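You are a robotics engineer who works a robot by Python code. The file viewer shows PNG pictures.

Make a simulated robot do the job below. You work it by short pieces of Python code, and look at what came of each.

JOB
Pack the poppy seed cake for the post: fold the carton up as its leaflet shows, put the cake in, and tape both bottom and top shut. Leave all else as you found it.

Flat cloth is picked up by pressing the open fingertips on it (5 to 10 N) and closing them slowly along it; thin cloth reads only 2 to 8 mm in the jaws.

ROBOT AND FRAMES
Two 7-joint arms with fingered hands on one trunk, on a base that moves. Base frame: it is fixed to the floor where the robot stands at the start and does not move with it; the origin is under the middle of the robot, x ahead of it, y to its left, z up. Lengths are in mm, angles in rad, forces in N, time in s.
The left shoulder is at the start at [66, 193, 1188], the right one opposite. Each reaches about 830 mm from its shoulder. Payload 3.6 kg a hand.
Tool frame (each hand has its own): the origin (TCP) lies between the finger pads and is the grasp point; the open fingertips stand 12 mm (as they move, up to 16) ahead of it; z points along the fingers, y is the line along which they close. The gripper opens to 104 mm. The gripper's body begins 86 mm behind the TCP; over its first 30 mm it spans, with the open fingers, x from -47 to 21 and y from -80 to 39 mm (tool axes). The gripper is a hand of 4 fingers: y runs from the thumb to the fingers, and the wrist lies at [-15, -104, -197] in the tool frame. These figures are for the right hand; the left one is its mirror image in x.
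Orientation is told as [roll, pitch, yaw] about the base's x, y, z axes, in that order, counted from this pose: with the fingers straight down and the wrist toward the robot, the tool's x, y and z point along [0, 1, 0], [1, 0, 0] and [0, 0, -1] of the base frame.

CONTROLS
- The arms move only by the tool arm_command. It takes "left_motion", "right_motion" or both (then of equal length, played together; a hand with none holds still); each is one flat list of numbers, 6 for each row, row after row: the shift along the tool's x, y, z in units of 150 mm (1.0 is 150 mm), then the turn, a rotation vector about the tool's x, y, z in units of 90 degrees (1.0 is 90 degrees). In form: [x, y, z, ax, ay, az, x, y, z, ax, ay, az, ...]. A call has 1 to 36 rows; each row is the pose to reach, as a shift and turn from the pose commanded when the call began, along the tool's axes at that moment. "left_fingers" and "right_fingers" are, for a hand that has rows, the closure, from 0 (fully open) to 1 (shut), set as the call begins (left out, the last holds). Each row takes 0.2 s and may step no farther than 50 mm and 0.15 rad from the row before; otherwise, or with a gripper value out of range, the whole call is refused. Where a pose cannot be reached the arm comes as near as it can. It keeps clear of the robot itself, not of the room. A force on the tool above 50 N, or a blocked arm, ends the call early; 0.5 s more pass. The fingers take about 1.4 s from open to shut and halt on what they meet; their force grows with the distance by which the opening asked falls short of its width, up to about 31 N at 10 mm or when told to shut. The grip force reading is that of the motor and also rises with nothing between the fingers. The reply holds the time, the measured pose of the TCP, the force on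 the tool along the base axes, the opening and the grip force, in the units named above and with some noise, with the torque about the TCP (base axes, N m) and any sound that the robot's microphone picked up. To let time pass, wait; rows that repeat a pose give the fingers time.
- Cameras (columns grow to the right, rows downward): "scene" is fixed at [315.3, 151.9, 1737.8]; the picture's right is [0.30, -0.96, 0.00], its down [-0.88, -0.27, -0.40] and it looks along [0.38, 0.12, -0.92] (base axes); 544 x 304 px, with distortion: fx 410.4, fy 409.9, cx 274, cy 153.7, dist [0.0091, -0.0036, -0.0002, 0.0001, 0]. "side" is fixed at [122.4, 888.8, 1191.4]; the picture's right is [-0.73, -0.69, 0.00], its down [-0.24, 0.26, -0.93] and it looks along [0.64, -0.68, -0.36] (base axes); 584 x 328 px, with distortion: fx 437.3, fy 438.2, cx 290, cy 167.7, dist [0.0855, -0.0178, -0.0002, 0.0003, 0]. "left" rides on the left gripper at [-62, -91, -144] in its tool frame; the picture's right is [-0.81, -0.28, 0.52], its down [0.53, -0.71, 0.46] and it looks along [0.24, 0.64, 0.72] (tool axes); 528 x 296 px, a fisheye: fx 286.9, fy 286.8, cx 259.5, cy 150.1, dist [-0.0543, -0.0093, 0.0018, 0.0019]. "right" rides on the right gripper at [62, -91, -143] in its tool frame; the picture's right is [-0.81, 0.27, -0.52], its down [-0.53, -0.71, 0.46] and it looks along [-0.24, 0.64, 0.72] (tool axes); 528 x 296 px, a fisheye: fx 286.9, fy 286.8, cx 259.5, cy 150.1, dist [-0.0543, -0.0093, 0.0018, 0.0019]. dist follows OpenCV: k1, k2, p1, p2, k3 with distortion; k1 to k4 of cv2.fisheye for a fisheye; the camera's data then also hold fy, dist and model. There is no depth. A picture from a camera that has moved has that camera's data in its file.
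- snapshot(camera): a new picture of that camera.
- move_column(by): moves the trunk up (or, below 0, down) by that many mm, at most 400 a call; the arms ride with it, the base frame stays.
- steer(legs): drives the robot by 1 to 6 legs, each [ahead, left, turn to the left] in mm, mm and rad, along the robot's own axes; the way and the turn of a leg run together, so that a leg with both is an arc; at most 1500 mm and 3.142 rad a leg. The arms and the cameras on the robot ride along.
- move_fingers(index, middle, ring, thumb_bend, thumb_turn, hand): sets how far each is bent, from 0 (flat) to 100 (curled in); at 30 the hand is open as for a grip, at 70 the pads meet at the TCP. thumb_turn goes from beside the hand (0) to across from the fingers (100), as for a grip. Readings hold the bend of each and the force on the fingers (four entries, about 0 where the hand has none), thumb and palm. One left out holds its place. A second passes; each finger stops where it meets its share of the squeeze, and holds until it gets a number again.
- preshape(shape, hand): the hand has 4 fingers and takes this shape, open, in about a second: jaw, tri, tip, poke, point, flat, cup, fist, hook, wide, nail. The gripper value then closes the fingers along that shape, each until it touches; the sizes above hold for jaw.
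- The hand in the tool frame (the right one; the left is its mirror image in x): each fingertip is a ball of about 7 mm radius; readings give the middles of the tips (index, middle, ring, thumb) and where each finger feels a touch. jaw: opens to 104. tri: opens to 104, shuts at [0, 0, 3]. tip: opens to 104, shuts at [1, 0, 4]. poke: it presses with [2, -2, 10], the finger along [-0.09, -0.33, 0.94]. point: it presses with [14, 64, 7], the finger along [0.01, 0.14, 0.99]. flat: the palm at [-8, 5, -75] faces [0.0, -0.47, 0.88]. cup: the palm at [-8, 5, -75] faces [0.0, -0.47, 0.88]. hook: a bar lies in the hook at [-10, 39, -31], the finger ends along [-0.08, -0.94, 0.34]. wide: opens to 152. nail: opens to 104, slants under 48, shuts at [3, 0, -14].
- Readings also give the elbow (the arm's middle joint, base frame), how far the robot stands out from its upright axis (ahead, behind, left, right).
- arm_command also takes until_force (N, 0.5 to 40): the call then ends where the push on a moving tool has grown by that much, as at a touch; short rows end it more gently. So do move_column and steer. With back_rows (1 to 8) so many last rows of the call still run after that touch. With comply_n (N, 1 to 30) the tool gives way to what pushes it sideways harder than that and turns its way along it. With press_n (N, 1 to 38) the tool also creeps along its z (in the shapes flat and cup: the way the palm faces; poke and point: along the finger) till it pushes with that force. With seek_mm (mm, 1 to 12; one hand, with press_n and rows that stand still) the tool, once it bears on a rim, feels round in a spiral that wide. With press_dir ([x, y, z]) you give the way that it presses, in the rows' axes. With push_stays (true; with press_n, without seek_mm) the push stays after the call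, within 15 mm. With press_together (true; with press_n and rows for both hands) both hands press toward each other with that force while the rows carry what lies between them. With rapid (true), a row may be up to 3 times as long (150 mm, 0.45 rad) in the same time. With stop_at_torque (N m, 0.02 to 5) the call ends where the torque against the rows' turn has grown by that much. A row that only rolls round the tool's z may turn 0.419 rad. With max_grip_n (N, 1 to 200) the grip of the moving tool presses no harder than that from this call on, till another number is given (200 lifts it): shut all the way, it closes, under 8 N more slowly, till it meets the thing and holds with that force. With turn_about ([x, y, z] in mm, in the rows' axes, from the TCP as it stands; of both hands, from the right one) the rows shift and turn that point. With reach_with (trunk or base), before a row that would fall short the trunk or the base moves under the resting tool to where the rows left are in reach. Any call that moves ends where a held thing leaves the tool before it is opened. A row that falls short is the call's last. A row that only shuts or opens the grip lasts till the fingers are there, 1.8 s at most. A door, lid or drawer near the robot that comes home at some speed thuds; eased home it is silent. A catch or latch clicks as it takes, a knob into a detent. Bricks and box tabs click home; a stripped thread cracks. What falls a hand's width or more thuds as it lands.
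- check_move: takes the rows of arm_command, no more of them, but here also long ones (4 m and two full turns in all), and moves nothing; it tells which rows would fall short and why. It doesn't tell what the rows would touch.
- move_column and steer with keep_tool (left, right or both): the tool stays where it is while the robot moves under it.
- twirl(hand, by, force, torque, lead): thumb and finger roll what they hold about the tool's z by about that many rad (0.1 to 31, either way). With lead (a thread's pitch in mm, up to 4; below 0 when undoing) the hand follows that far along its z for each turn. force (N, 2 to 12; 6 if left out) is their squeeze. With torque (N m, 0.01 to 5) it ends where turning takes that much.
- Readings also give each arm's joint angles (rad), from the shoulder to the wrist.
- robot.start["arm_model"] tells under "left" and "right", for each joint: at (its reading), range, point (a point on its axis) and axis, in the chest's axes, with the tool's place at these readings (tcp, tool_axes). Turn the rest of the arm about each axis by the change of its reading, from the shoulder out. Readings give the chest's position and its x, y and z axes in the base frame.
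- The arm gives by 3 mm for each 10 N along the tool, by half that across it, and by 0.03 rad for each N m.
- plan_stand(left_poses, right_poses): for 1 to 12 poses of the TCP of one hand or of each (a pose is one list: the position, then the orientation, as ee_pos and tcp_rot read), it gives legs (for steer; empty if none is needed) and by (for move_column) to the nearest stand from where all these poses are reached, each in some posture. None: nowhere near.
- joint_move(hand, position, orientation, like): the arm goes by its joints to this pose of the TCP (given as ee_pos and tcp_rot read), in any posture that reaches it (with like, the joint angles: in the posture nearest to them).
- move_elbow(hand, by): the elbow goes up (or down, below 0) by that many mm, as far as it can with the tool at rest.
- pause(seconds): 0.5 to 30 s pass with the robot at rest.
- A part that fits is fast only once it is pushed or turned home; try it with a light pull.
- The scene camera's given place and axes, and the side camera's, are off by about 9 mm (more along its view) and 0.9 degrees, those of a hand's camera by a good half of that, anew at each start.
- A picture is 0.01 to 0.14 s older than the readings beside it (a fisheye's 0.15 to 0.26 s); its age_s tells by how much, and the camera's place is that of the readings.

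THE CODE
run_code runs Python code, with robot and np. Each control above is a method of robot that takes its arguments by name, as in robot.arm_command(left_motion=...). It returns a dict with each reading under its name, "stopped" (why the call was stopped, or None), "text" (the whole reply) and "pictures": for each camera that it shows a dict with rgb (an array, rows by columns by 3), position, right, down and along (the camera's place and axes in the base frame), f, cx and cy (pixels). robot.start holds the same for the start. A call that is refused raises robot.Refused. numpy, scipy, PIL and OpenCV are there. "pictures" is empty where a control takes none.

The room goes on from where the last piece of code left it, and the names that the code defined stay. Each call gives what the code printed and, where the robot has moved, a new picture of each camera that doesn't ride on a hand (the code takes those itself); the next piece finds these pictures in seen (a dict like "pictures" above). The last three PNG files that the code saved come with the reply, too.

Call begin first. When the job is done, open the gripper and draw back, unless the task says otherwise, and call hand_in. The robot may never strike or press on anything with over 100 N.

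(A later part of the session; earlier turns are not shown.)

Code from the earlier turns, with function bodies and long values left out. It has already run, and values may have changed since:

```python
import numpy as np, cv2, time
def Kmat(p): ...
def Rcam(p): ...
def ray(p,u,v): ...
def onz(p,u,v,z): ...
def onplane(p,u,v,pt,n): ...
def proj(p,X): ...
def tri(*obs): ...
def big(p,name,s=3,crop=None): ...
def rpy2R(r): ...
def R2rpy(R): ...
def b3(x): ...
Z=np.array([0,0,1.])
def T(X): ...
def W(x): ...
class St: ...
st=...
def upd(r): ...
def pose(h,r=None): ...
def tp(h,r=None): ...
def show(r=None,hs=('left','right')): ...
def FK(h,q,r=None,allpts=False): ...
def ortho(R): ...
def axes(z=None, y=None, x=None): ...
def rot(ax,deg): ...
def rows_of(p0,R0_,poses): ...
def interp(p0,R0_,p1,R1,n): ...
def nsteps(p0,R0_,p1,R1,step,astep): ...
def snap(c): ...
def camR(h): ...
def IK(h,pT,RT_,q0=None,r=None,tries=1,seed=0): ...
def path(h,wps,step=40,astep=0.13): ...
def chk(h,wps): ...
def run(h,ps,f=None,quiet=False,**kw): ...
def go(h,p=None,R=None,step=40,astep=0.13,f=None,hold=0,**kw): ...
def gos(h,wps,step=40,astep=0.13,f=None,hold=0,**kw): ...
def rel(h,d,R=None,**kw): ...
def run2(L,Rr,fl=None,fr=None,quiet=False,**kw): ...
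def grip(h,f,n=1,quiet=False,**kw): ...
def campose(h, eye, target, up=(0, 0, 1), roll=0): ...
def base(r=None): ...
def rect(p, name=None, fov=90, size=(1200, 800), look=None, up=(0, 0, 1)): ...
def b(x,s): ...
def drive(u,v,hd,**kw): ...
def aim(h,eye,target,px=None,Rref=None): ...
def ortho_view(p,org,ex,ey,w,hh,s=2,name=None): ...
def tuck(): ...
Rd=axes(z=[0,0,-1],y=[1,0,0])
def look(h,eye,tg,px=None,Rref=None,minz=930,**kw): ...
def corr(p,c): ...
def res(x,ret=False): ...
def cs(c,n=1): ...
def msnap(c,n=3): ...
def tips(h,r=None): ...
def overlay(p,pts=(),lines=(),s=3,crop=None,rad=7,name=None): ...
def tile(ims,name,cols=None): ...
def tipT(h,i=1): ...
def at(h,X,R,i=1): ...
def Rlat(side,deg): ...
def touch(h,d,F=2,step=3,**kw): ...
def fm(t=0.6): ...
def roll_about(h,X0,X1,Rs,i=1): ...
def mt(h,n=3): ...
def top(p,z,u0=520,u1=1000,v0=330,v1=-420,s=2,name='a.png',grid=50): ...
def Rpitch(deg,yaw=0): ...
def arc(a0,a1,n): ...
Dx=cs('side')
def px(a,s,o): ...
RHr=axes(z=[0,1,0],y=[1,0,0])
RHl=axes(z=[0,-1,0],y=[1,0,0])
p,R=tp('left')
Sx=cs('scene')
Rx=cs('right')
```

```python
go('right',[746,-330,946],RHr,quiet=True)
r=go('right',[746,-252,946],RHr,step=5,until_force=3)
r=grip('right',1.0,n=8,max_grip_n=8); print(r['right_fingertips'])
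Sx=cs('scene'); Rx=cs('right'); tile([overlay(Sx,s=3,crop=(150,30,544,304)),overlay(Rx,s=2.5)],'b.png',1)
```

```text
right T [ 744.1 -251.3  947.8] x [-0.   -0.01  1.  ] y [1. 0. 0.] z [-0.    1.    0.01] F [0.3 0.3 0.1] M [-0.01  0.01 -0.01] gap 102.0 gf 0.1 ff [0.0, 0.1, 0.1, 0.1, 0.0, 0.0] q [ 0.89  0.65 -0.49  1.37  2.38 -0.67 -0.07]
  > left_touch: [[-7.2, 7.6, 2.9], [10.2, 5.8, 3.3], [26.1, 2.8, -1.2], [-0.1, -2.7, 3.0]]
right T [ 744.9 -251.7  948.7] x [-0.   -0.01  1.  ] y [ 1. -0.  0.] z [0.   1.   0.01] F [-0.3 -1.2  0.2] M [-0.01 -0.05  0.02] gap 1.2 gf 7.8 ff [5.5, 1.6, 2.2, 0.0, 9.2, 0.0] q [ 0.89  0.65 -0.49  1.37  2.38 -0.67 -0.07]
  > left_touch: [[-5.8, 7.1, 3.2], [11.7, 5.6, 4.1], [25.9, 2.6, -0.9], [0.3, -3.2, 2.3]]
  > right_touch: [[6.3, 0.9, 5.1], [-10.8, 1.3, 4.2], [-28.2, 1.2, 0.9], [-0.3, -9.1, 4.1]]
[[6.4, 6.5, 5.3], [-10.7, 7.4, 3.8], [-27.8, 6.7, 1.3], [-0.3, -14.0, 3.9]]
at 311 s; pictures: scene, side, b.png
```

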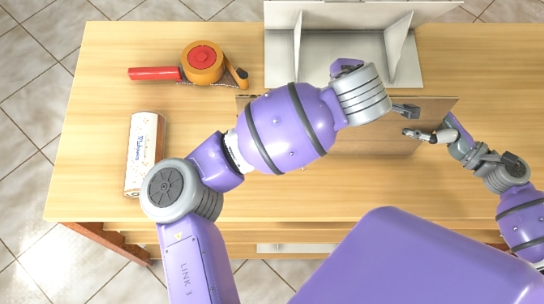

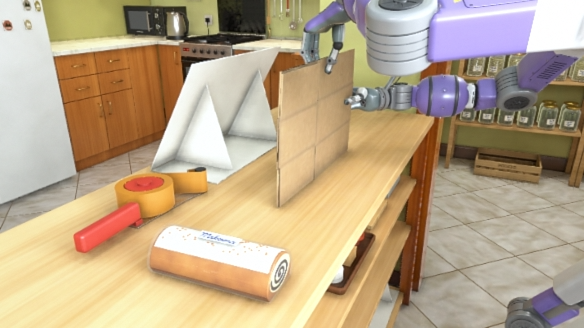

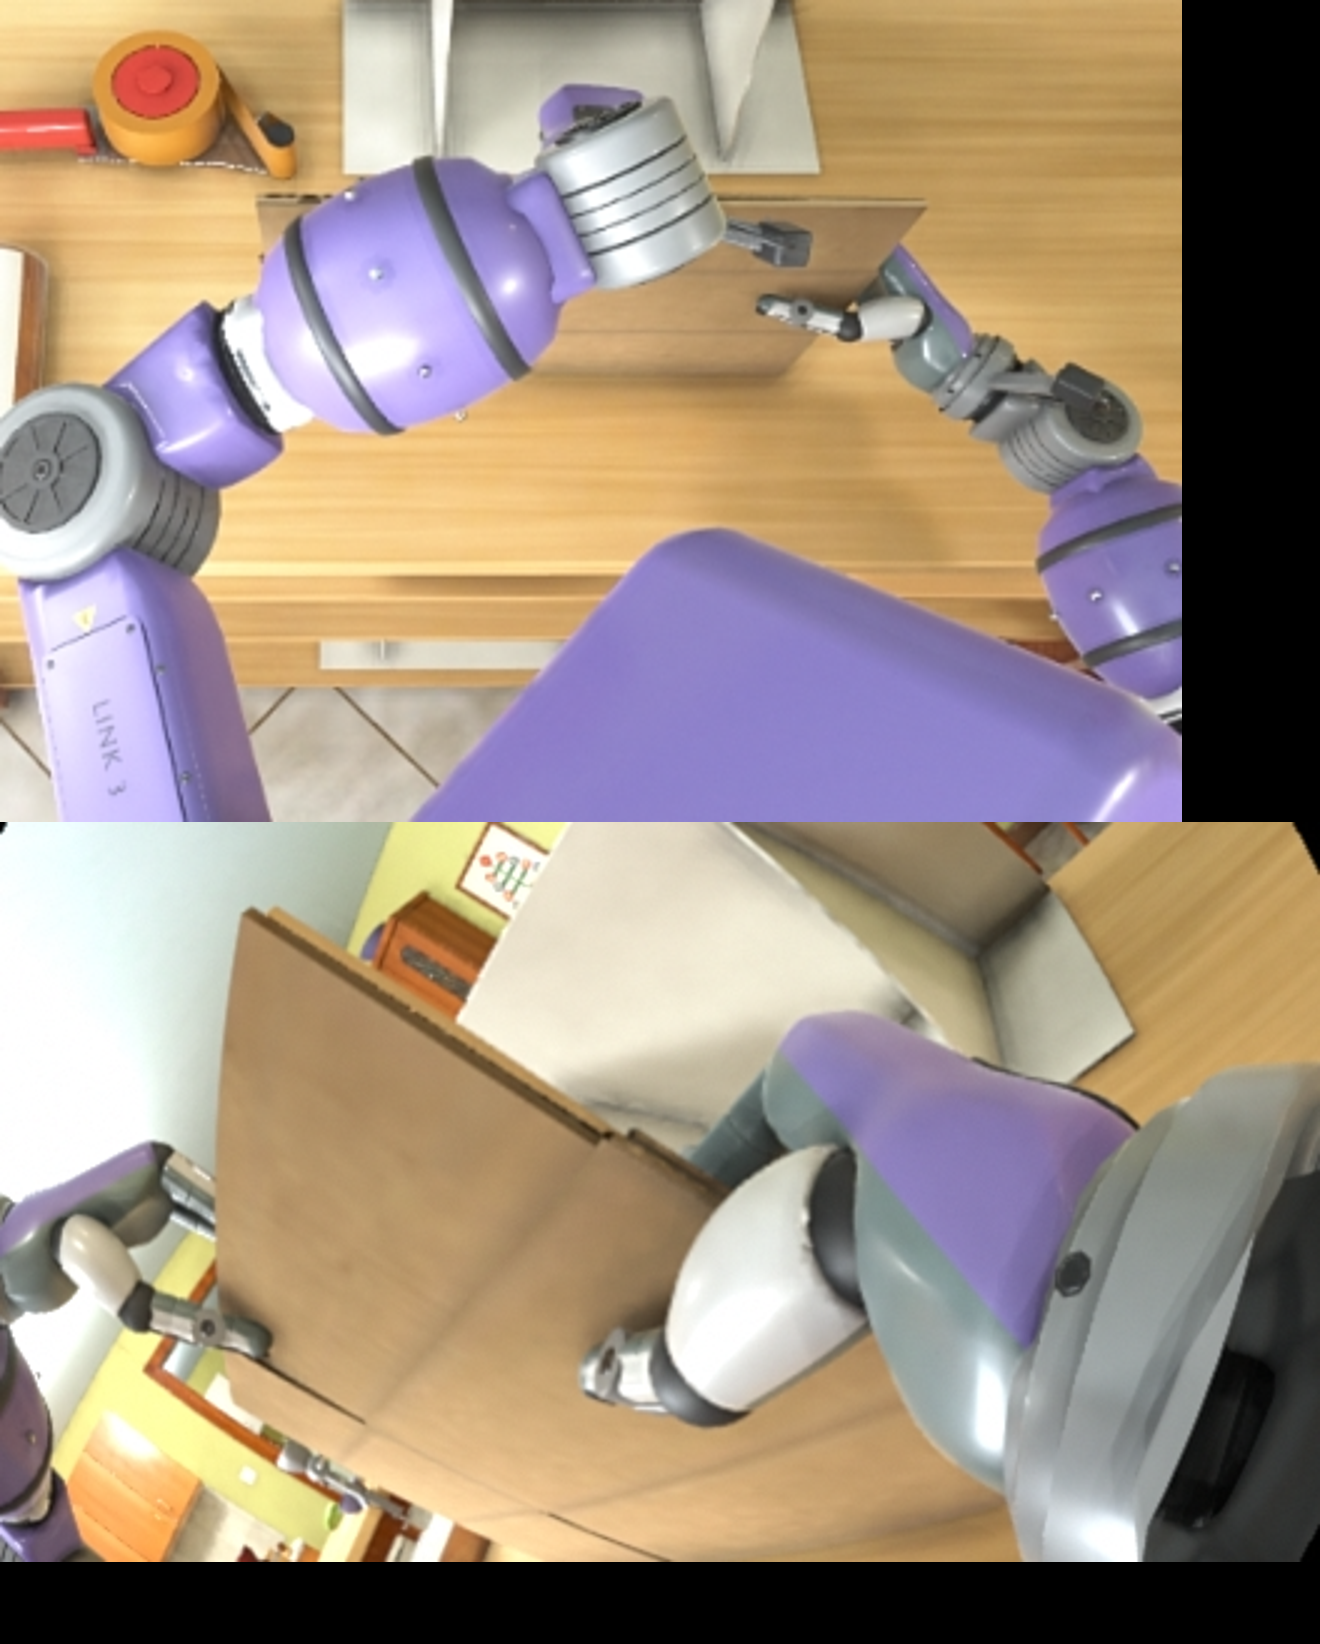

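```python
grip('left',0.0,n=7,quiet=True)
w=[([738,-105,1125],None),([735,40,1135],rot([0,0,1],-20)@Rpitch(25)),([738,75,1135],RHl),([738,75,946],RHl)]
print(chk('left',w))
r=gos('left',w[:3],step=30)
Sx=cs('scene'); Lx=cs('left'); tile([overlay(Sx,s=3,crop=(100,30,544,304)),overlay(Lx,s=2.5,lines=[([740,103,800],[740,103,1072])])],'b.png',1)
```

```text
['every row is in reach']
left T [ 738.9   75.4 1136.1] x [-0. -0. -1.] y [ 1. -0. -0.] z [-0. -1.  0.] F [0.2 0.4 0.7] M [ 0.02 -0.01  0.02] gap 95.7 gf 0.1 ff [0.0, 0.0, 0.1, 0.0, 0.1, 0.0] q [ 1.09  0.98 -0.41  1.58  2.34 -0.73  0.43]
  > right_touch: [[5.8, 1.2, 5.3], [-10.5, 1.3, 3.9], [-28.0, 1.0, 1.2], [0.5, -9.4, 3.9]]
at 323 s; pictures: scene, side, b.png
```

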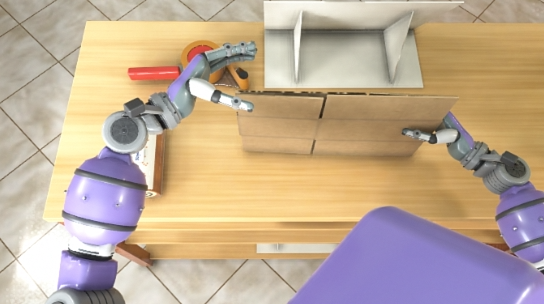

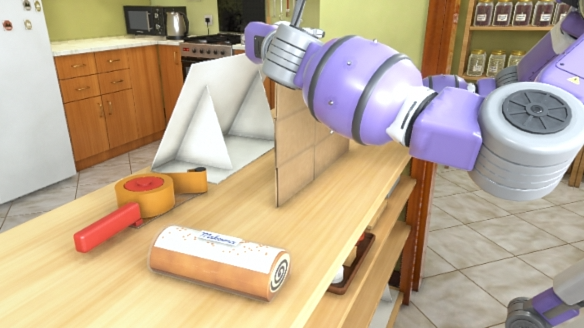

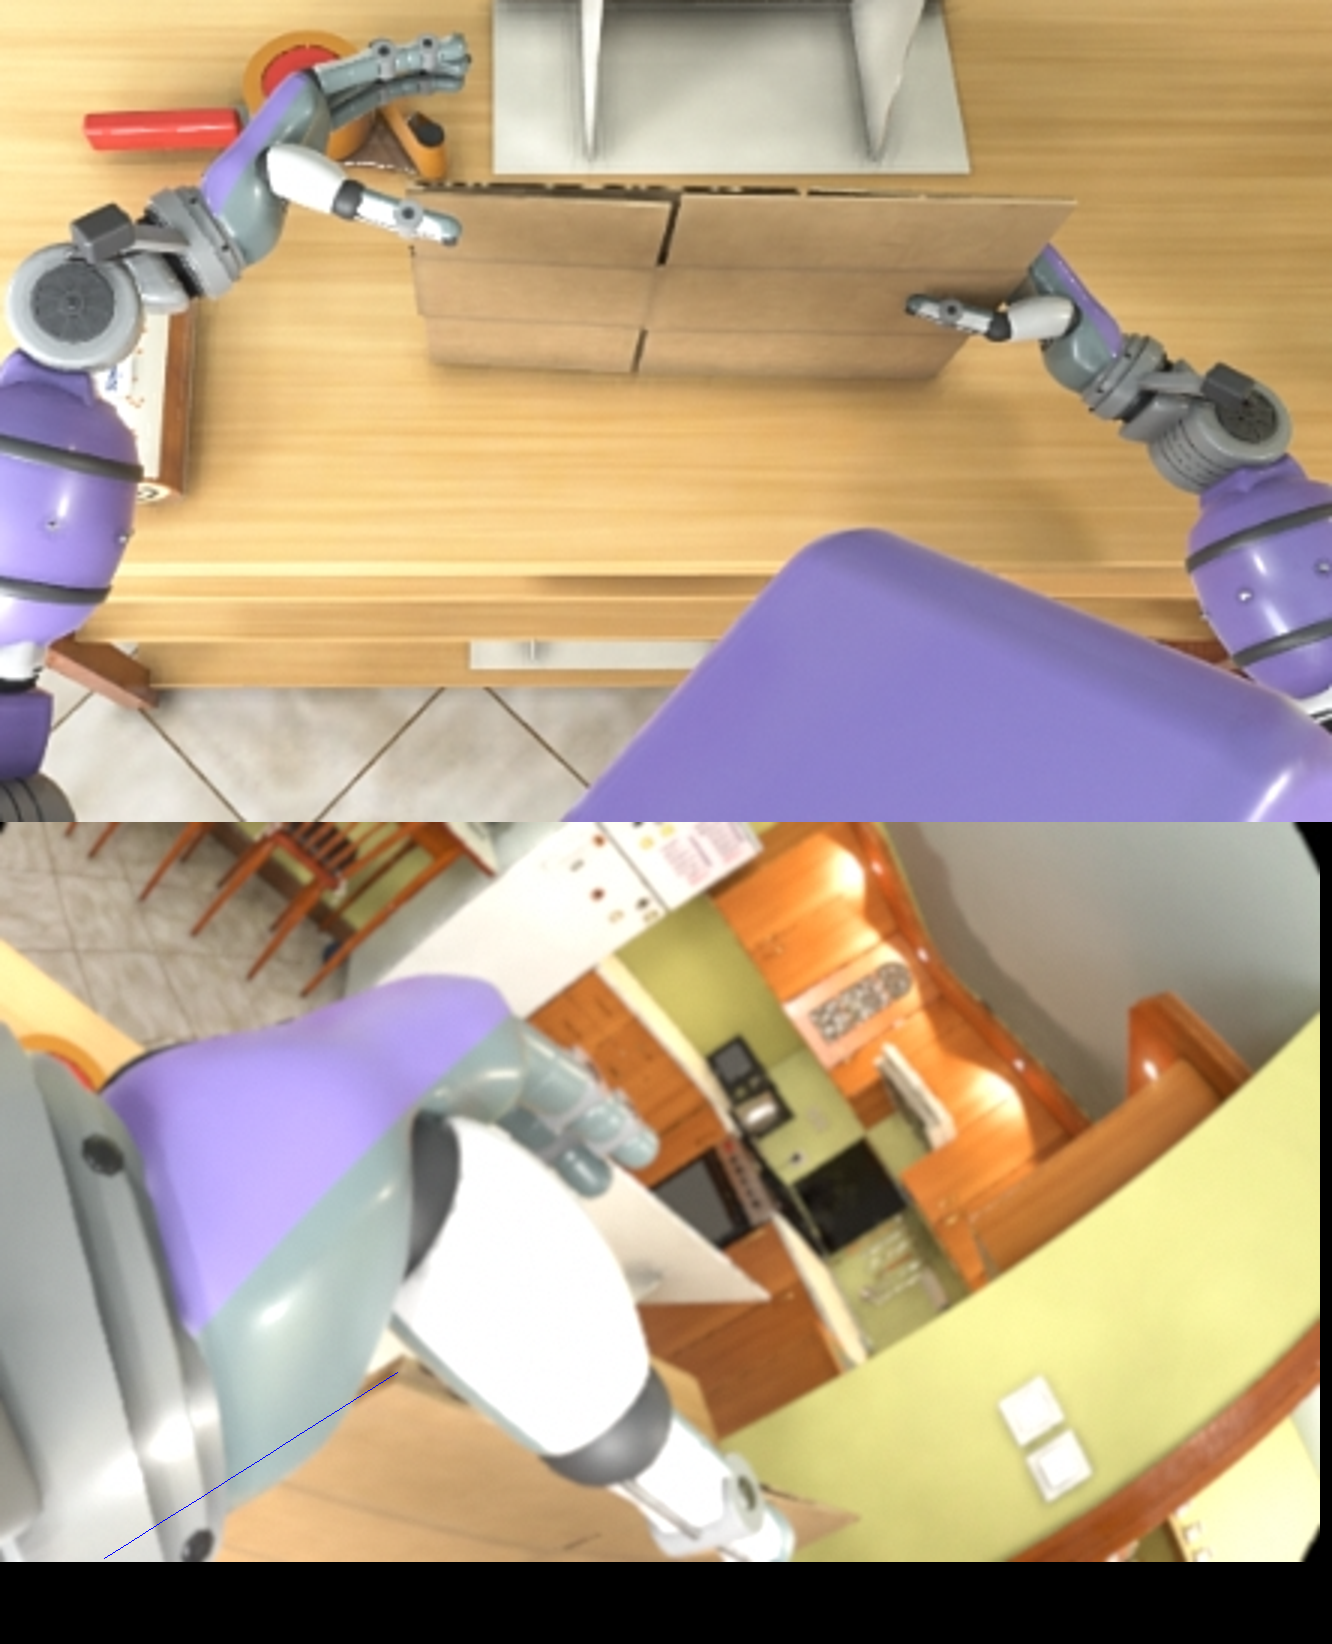

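```python
go('left',[748,65,1135],RHl,quiet=True)
r=go('left',[748,60,946],RHl,step=15); print(T(r['left_elbow']))
grip('left',0.6,n=5,quiet=True); grip('right',0.6,n=5,quiet=True)
r=touch('left',[0,-55,0],5,3); show(); print(fm())
Sx=cs('scene'); overlay(Sx,s=4,crop=(130,30,544,230),name='b.png')
```

```text
left T [749.   61.2 946. ] x [ 0.  0. -1.] y [ 1. -0.  0.] z [-0. -1. -0.] F [-0.4  0.3 -0.2] M [-0.02  0.01 -0.02] gap 95.7 gf 0.0 ff [0.0, 0.0, 0.1, 0.1, 0.0, 0.0] q [ 0.9   0.67 -0.36  1.21  2.37 -0.89 -0.08]
  > right_touch: [[6.0, 1.2, 4.9], [-11.1, 0.6, 4.2], [-28.3, 0.8, 0.5], [-0.2, -9.5, 4.5]]
[356.39  246.259 973.2  ]
left T [749.7   6.7 945.8] x [ 0.  0. -1.] y [ 1. -0.  0.] z [-0. -1. -0.] F [0.6 0.2 0. ] M [ 0.01  0.04 -0.01] gap 42.0 gf 0.1 ff [0.1, 0.1, 0.0, 0.0, 0.1, 0.4] q [ 0.89  0.64 -0.43  1.33  2.33 -0.74 -0.04]
left T [749.7   6.7 945.8] x [ 0.  0. -1.] y [ 1. -0.  0.] z [-0. -1. -0.] F [0.6 0.2 0. ] M [ 0.01  0.04 -0.01] gap 42.0 gf 0.1 ff [0.1, 0.1, 0.0, 0.0, 0.1, 0.4] q [ 0.89  0.64 -0.43  1.33  2.33 -0.74 -0.04]
right T [ 745.7 -252.3  948.8] x [-0.   -0.01  1.  ] y [ 1. -0.  0.] z [0.   1.   0.01] F [-1.5  0.5  0.1] M [ 0.03 -0.01 -0.01] gap 40.6 gf 0.1 ff [0.1, 0.0, 0.0, 0.0, 0.0, 0.1] q [ 0.89  0.66 -0.49  1.38  2.38 -0.67 -0.06]
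(array([0.8, 0.1, 0.3]), array([-0.6, -0.5, -0.1]))
at 339 s; pictures: scene, side, b.png
```

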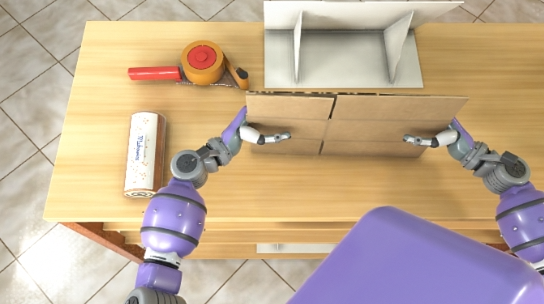

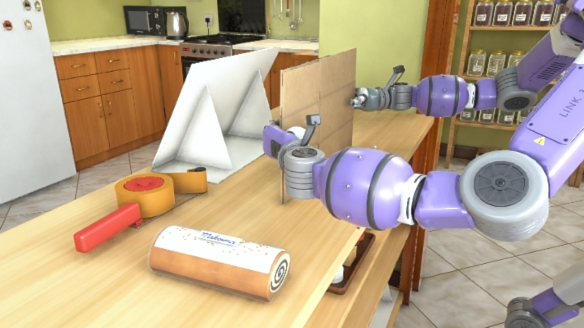

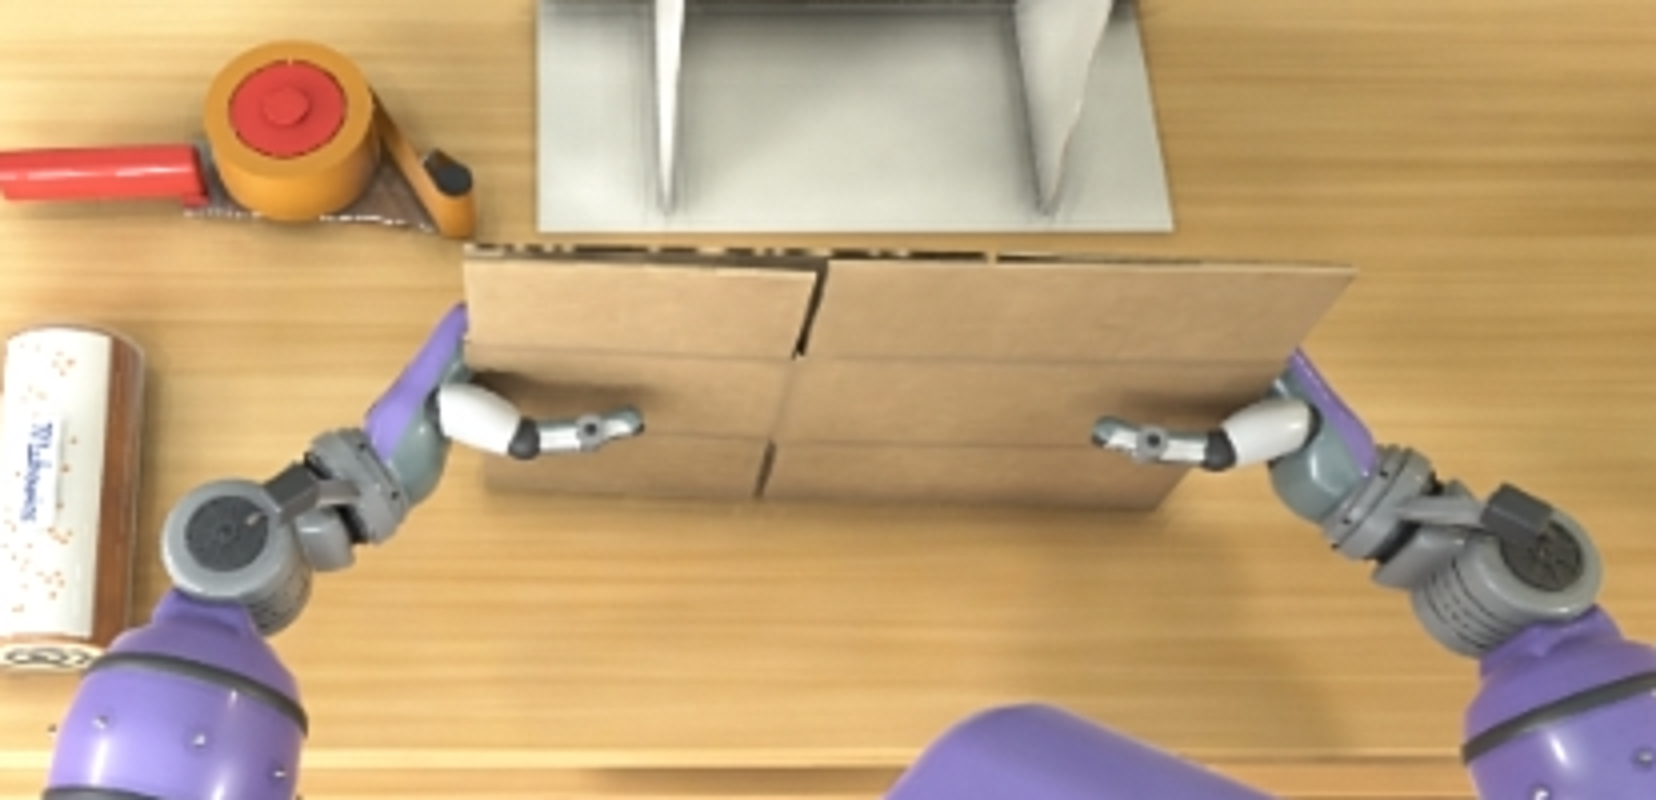

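```python
r=touch('left',[0,-15,0],6,1.5); show(); print(fm())
Sx=cs('scene'); overlay(Sx,s=4,crop=(130,30,544,230),name='b.png')
```

```text
left T [749.  -7. 946.] x [ 0.  0. -1.] y [ 1. -0.  0.] z [-0. -1. -0.] F [ 0.9  2.5 -0.4] M [ 0.05 -0.01 -0.06] gap 42.0 gf 0.0 ff [0.0, 0.0, 0.1, 0.1, 0.0, 2.4] q [ 0.9   0.62 -0.45  1.35  2.31 -0.71 -0.03]
left T [749.  -7. 946.] x [ 0.  0. -1.] y [ 1. -0.  0.] z [-0. -1. -0.] F [ 0.9  2.5 -0.4] M [ 0.05 -0.01 -0.06] gap 42.0 gf 0.0 ff [0.0, 0.0, 0.1, 0.1, 0.0, 2.4] q [ 0.9   0.62 -0.45  1.35  2.31 -0.71 -0.03]
right T [ 745.8 -253.1  948.1] x [-0.   -0.01  1.  ] y [ 1. -0.  0.] z [0.   1.   0.01] F [ 0.1 -3.  -1.4] M [0.02 0.03 0.04] gap 40.6 gf 0.0 ff [0.0, 0.0, 0.1, 0.0, 0.3, 2.0] q [ 0.89  0.66 -0.49  1.38  2.38 -0.67 -0.06]
(array([-0.4,  3. ,  1. ]), array([-0.1, -3.2,  0.3]))
at 342 s; pictures: scene, side, b.png
```

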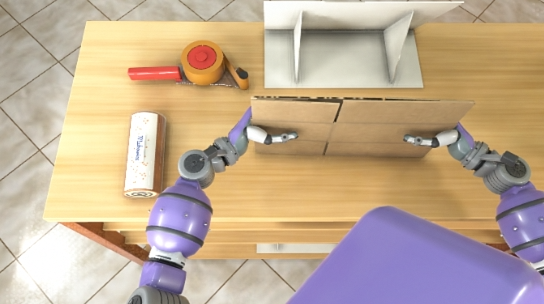

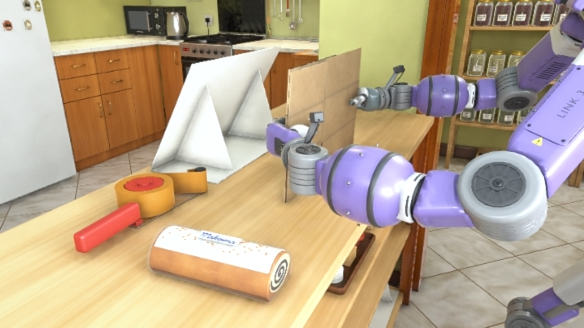

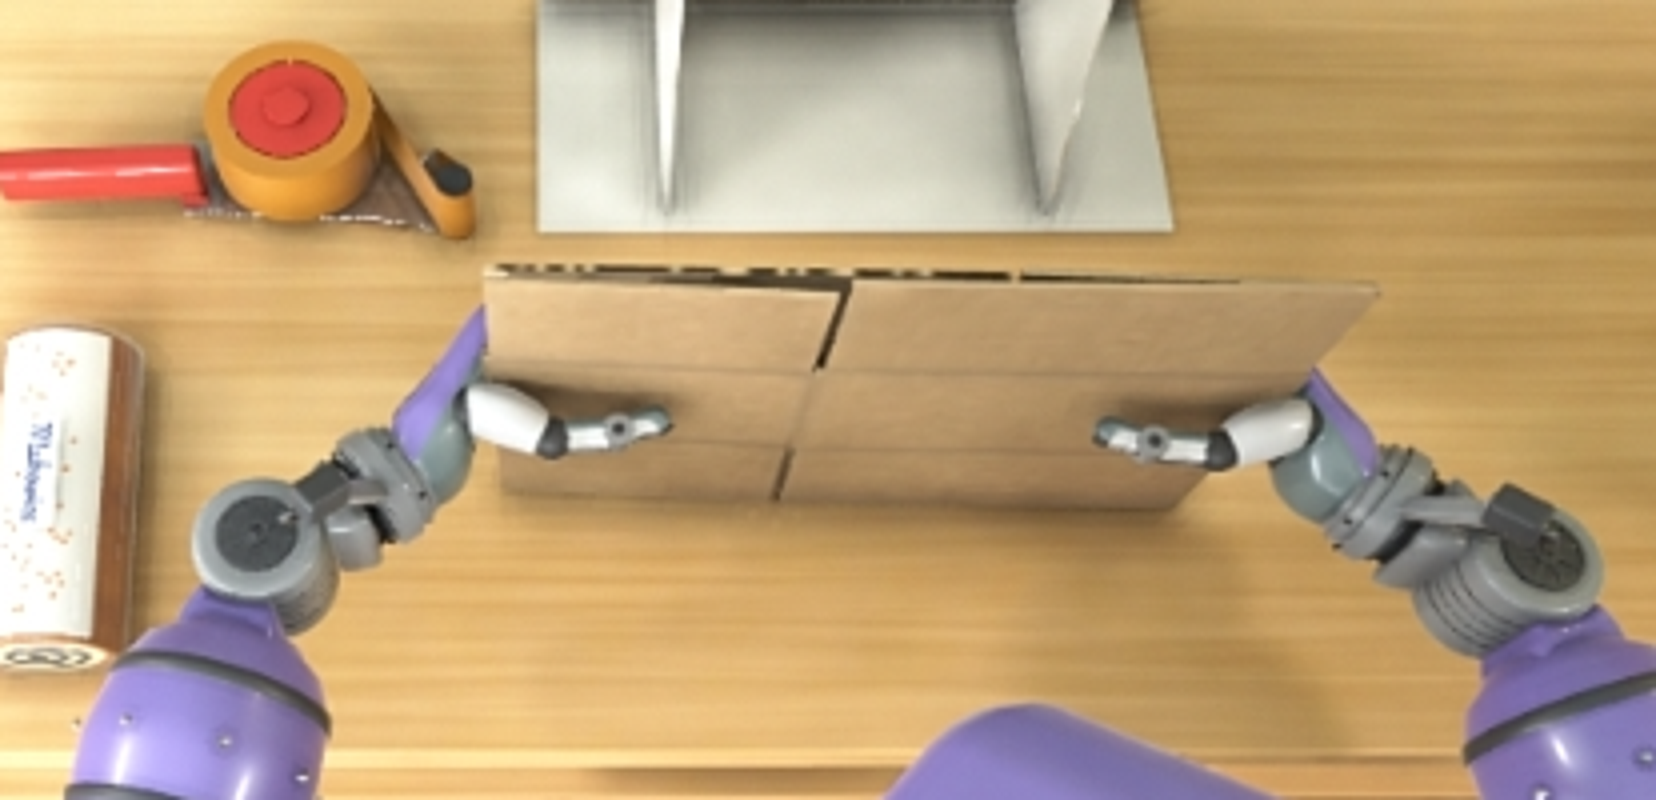

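```python
r=upd(robot.arm_command(left_motion=[0.]*30,right_motion=[0.]*30,left_fingers=0.0,right_fingers=0.0)); print(fm())
for i in range(4):
    r=rel('left',[0,-2.5,0],quiet=True,step=1.25); f=fm(); print(f,tp('left')[0],tp('right')[0],st.r['left_finger forces'],st.r['right_finger forces'])
    if f[0][1]>12: break
Sx=cs('scene'); overlay(Sx,s=4,crop=(130,30,544,230),name='b.png')
```

```text
(array([ 0.7,  2.7, -0.1]), array([-0.2, -2.2, -0.2]))
(array([-0.6,  3.1,  0.5]), array([-0. , -3.5, -0.9])) [750.159  -9.077 947.2  ] [ 745.902 -253.516  948.1  ] [0.0, 0.0, 0.1, 0.0, 0.1, 3.6] [0.0, 0.1, 0.0, 0.1, 0.2, 2.9]
(array([0.1, 5.2, 0.2]), array([ 0.7, -5.6,  0.3])) [748.934 -12.362 946.2  ] [ 745.358 -253.243  948.9  ] [0.0, 0.1, 0.0, 0.0, 0.1, 4.7] [0.1, 0.0, 0.0, 0.0, 0.4, 4.2]
(array([ 0.9,  6.5, -0.6]), array([-0.8, -7.2, -0.2])) [749.66  -13.737 946.2  ] [ 745.702 -254.501  948.5  ] [0.0, 0.0, 0.0, 0.0, 0.2, 6.3] [0.0, 0.0, 0.1, 0.0, 0.6, 5.8]
(array([-0.3,  9.4, -0.1]), array([-0.7, -7.7,  0.4])) [749.372 -15.009 945.9  ] [ 745.98  -255.633  947.6  ] [0.0, 0.0, 0.1, 0.0, 0.3, 8.0] [0.0, 0.0, 0.1, 0.0, 0.7, 7.4]
at 357 s; pictures: scene, side, b.png
```

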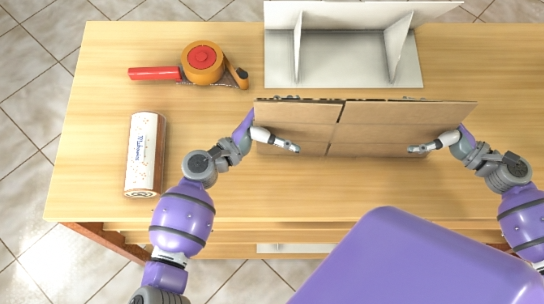

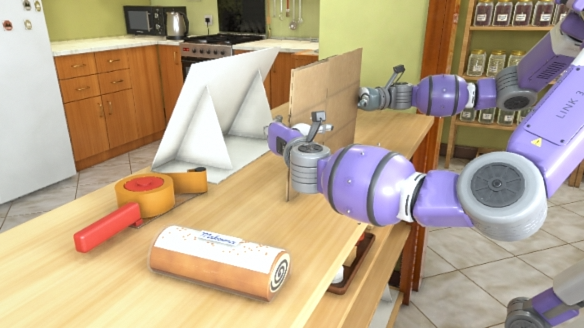

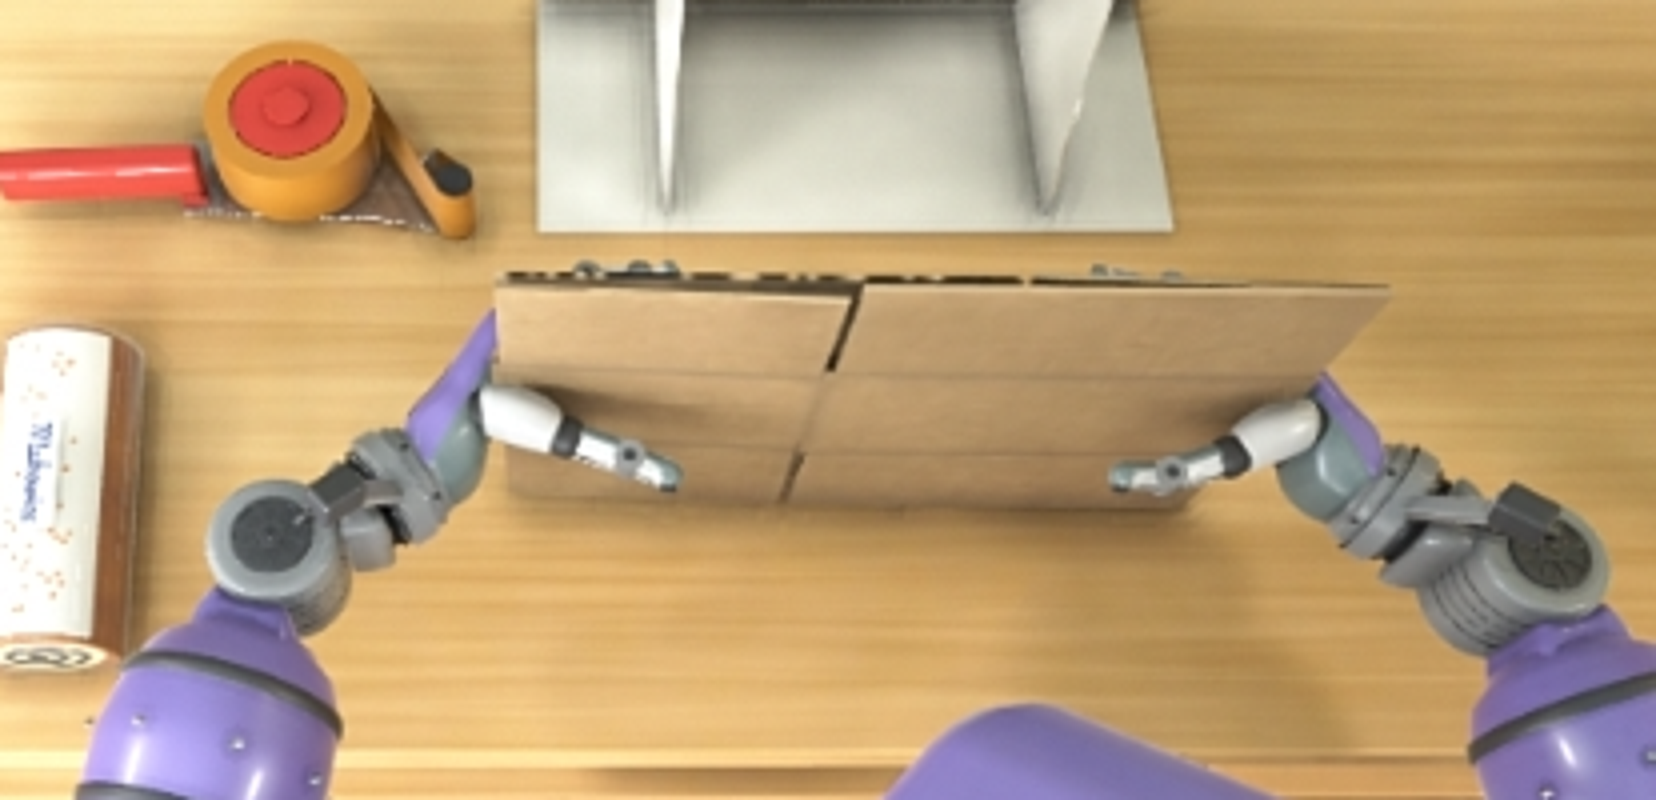

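```python
last=0
for i in range(10):
    r=run2(path('left',[(tp('left')[0]+[0,-1.5,0],None,2)]),path('right',[(tp('right')[0]+[0,1.5,0],None,2)]),quiet=True); f=fm(); F=(f[0][1]-f[1][1])/2
    print(f,tp('left')[0],tp('right')[0],st.r['left_finger forces'][4:],st.r['right_finger forces'][4:],r['stopped'])
    if F>24 or F<last-1: break
    last=F
Sx=cs('scene'); overlay(Sx,s=4,crop=(130,30,544,230),name='b.png')
```

```text
(array([-0.8, 10.6,  0.6]), array([  0.1, -11.2,   0.2])) [750.637 -14.981 946.1  ] [ 745.782 -255.258  947.4  ] [1.1, 9.6] [0.8, 9.2] None
(array([ 0.6, 13.5, -0.8]), array([ -0.5, -13.2,   0.2])) [750.769 -15.231 946.   ] [ 746.781 -256.09   947.9  ] [1.2, 12.2] [1.1, 11.9] None
(array([-0. , 16.2, -0.1]), array([ -0.8, -15.4,   0.4])) [751.055 -15.32  946.   ] [ 747.156 -255.892  947.9  ] [1.4, 13.9] [1.2, 13.5] None
(array([ 0.2, 18. ,  0.3]), array([ -0.5, -17.4,  -0.6])) [749.607 -15.605 947.1  ] [ 746.856 -255.171  948.7  ] [1.7, 15.9] [1.4, 15.4] None
(array([-0.2, 18.2,  0.4]), array([  0.5, -17.3,   1.4])) [750.745 -17.003 946.6  ] [ 746.064 -253.67   946.8  ] [4.0, 15.8] [4.0, 16.0] None
(array([ 1. , 20.2, -0.6]), array([  0. , -19.6,   0.2])) [751.252 -17.055 946.6  ] [ 745.711 -253.457  947.2  ] [4.3, 17.5] [4.5, 17.4] None
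(array([-0.1, 23.5,  0. ]), array([ -0.1, -23.4,  -0.7])) [751.068 -17.312 946.9  ] [ 746.644 -254.164  948.6  ] [5.0, 20.6] [5.3, 20.6] None
(array([ 1. , 25.2, -0.9]), array([  0.2, -25.2,  -0.9])) [751.222 -17.151 947.   ] [ 746.887 -253.715  948.7  ] [6.0, 23.7] [5.8, 22.4] None
at 375 s; pictures: scene, side, b.png
```

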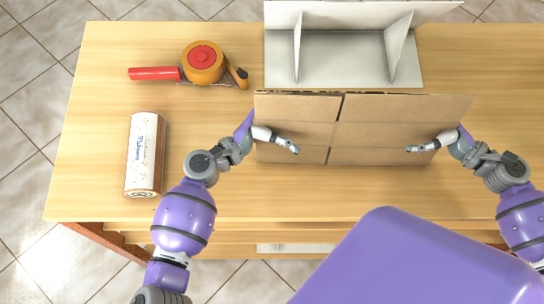

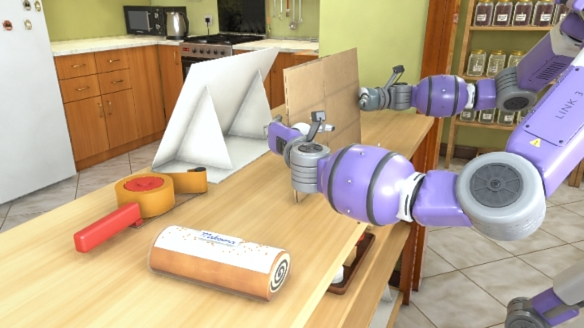

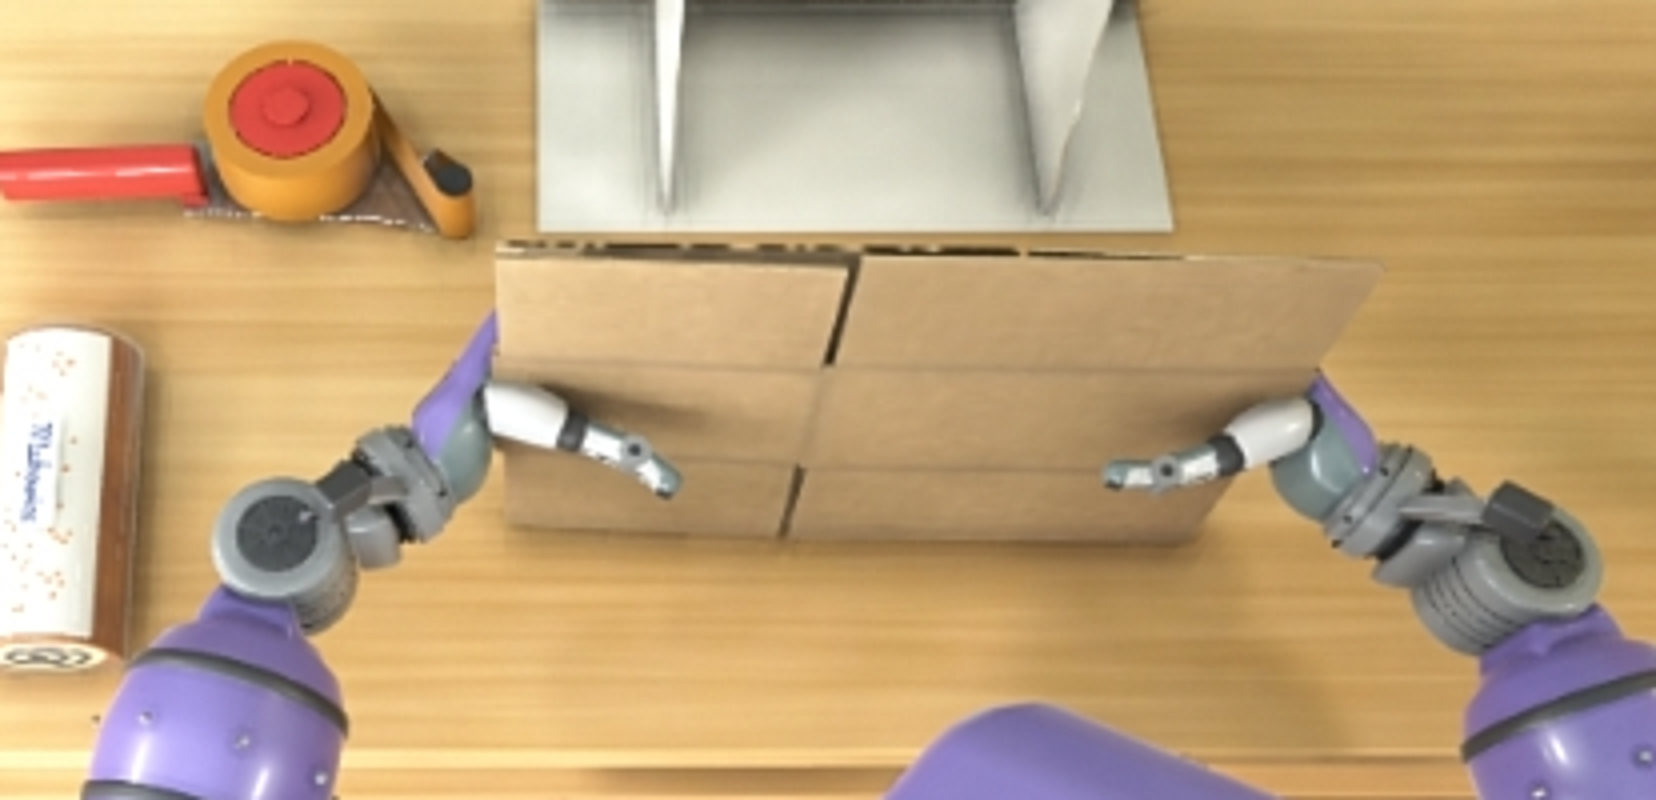

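```python
def sq(d,n=2,du=(0,0)):
    r=run2(path('left',[(tp('left')[0]+[du[0],-d,0],None,n)]),path('right',[(tp('right')[0]+[du[1],d,0],None,n)]),quiet=True); f=fm(); F=(f[0][1]-f[1][1])/2
    print(f,tp('left')[0].round(0),tp('right')[0].round(0),st.r['left_finger forces'],st.r['right_finger forces'],r['stopped']); return F
def turn_path(h,c,ax,deg,n,shift=(0,0,0)):
    p,R=tp(h); c=np.array(c,float)
    return [(c+rot(ax,deg*k/n)@(p-c)+np.array(shift)*k/n,rot(ax,deg*k/n)@R) for k in range(1,n+1)]
sq(-8,6)
for h in ('left','right'): upd(robot.move_fingers(index=8,middle=8,ring=8,hand=h))
def edge(h,t=(0,-14,-89)): p,R=tp(h); return p+R@np.array(t,float)
r=run2(turn_path('left',edge('left'),Z,-22,11),turn_path('right',edge('right'),Z,22,11)); print(fm())
Sx=cs('scene'); overlay(Sx,s=4,crop=(130,30,544,230),name='b.png')
```

```text
(array([-0.4, 11.9,  0.4]), array([  0.6, -10.3,   0.9])) [750. -17. 947.] [ 747. -252.  949.] [0.0, 0.0, 0.1, 0.0, 5.6, 14.6] [0.0, 0.1, 0.0, 0.1, 4.2, 12.1] None
left T [717.1 -15.3 946.4] x [ 0.01  0.   -1.  ] y [ 0.93 -0.36  0.  ] z [-0.36 -0.93 -0.  ] F [-0.7 13.   0.2] M [-0.16  0.01  0.32] gap 116.0 gf 13.4 ff [0.1, 0.0, 0.0, 0.0, 8.7, 17.1] q [ 1.08  0.56 -0.51  1.07  2.33 -1.19 -0.09]
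right T [ 713.4 -253.8  947.6] x [ 0.01 -0.01  1.  ] y [ 0.93  0.36 -0.  ] z [-0.36  0.93  0.01] F [ -0.2 -12.7   0.2] M [ 0.14  0.03 -0.35] gap 94.8 gf 13.9 ff [0.0, 0.1, 0.0, 0.0, 9.7, 18.0] q [ 1.08  0.6  -0.55  1.07  2.4  -1.19 -0.11]
  > left_touch: [-, -, -, [-7.9, -18.0, -89.0]]
  > right_touch: [-, -, -, [8.8, -19.4, -91.3]]
(array([ 0.7, 12.2,  1. ]), array([  1. , -12.9,   0.4]))
at 385 s; pictures: scene, side, b.png
```

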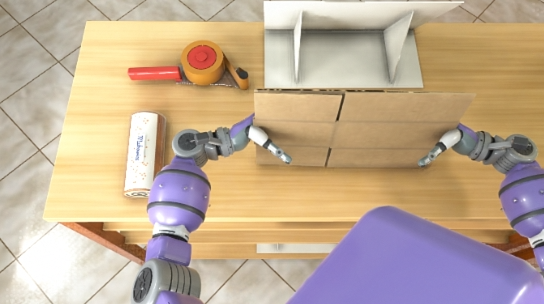

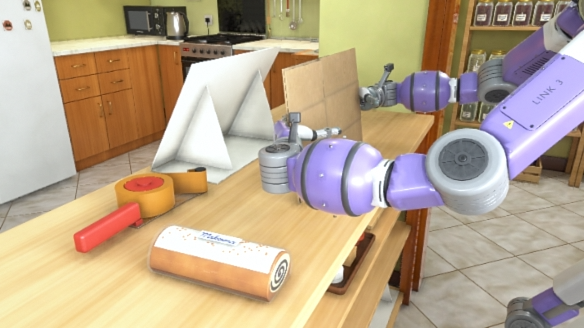

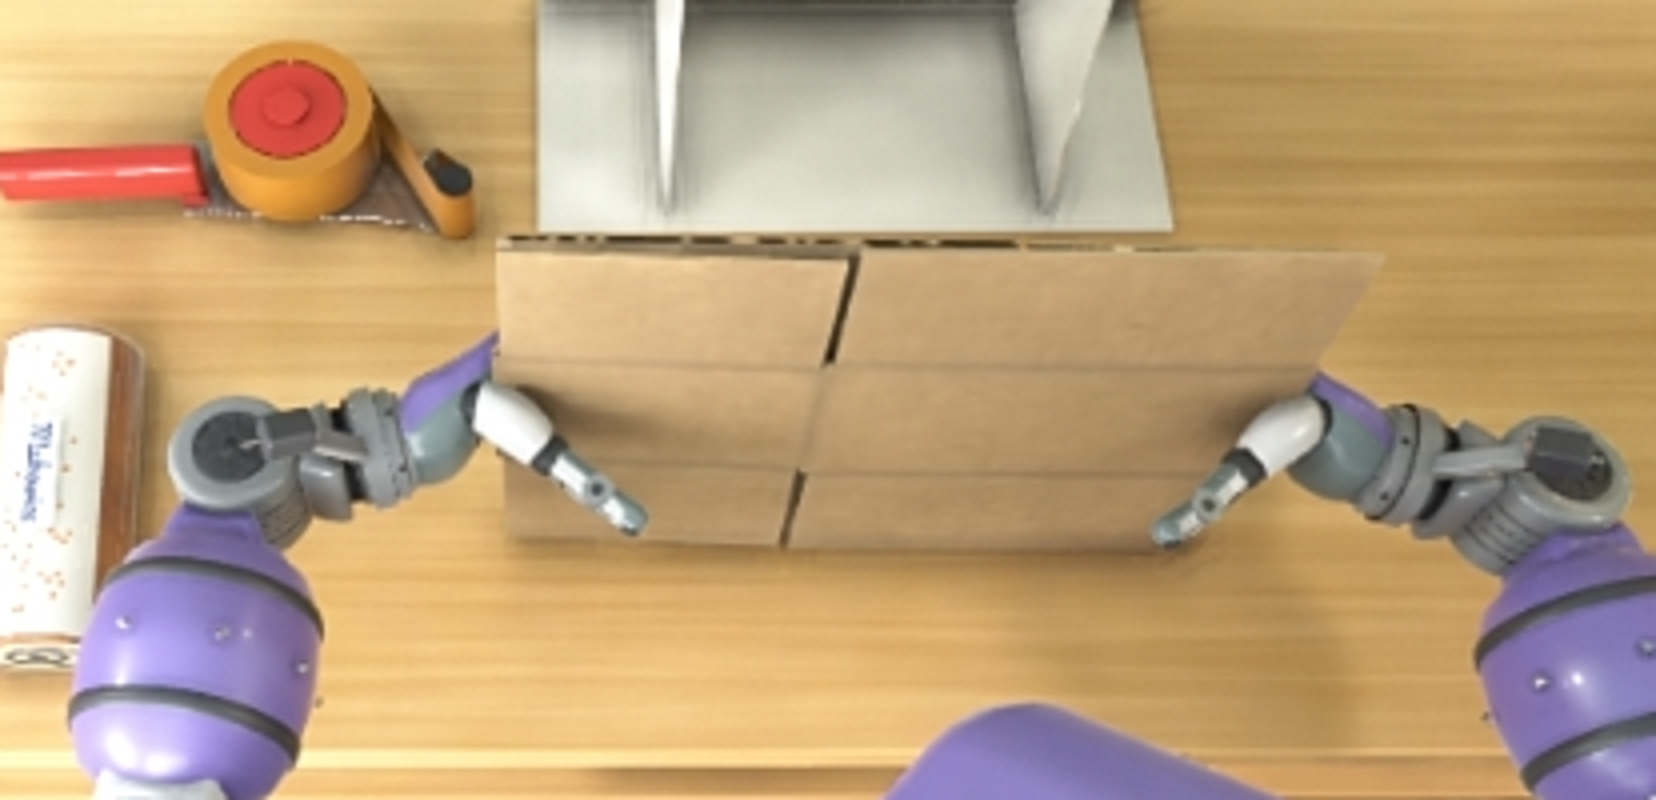

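```python
last=0
for i in range(10):
    F=sq(2)
    if F>29 or F<last-1.5: break
    last=F
show()
Sx=cs('scene'); overlay(Sx,s=4,crop=(130,30,544,230),name='b.png')
```

```text
(array([ 0.4, 16.2,  0.2]), array([ -0.3, -16.3,   0.7])) [718. -17. 946.] [ 714. -253.  948.] [0.0, 0.1, 0.0, 0.0, 9.7, 19.5] [0.0, 0.0, 0.0, 0.0, 10.9, 20.4] None
(array([ 0. , 19.8,  0.5]), array([ -0.2, -19.4,  -0.4])) [718. -16. 947.] [ 714. -253.  948.] [0.0, 0.1, 0.0, 0.0, 10.6, 21.4] [0.0, 0.0, 0.0, 0.0, 11.6, 21.8] None
(array([ 0.7, 22.3, -0.3]), array([  0. , -23.3,  -0.2])) [718. -16. 947.] [ 713. -253.  947.] [0.0, 0.0, 0.1, 0.1, 11.3, 23.3] [0.1, 0.1, 0.0, 0.0, 12.2, 23.6] None
(array([-0.1, 27.5, -0.5]), array([ -0.1, -27.4,  -0.2])) [719. -16. 946.] [ 713. -252.  947.] [0.1, 0.0, 0.0, 0.0, 10.3, 22.4] [0.0, 0.1, 0.0, 0.1, 13.0, 25.8] None
(array([ 1.3, 31.3,  0.2]), array([ -0.3, -31.2,   0.8])) [719. -17. 946.] [ 715. -253.  948.] [0.0, 0.1, 0.1, 0.1, 11.3, 24.6] [0.1, 0.1, 0.0, 0.1, 13.6, 27.5] None
left T [719.  -16.6 946.2] x [ 0.  0. -1.] y [ 0.94 -0.35  0.  ] z [-0.35 -0.94 -0.  ] F [ 1.3 31.3  0.2] M [-0.26  0.09  0.6 ] gap 125.6 gf 17.2 ff [0.0, 0.1, 0.1, 0.1, 11.3, 24.6] q [ 1.08  0.57 -0.54  1.07  2.35 -1.16 -0.1 ]
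right T [ 714.7 -252.9  948. ] x [ 0.01 -0.01  1.  ] y [ 0.94  0.35 -0.  ] z [-0.35  0.94  0.01] F [ -0.3 -31.2   0.8] M [ 0.22  0.04 -0.62] gap 93.7 gf 20.5 ff [0.1, 0.1, 0.0, 0.1, 13.6, 27.5] q [ 1.07  0.6  -0.55  1.08  2.4  -1.17 -0.11]
  > left_touch: [-, -, -, [-9.0, -17.7, -90.4]]
  > right_touch: [-, -, -, [10.5, -19.2, -92.6]]
at 393 s; pictures: scene, side, b.png
```

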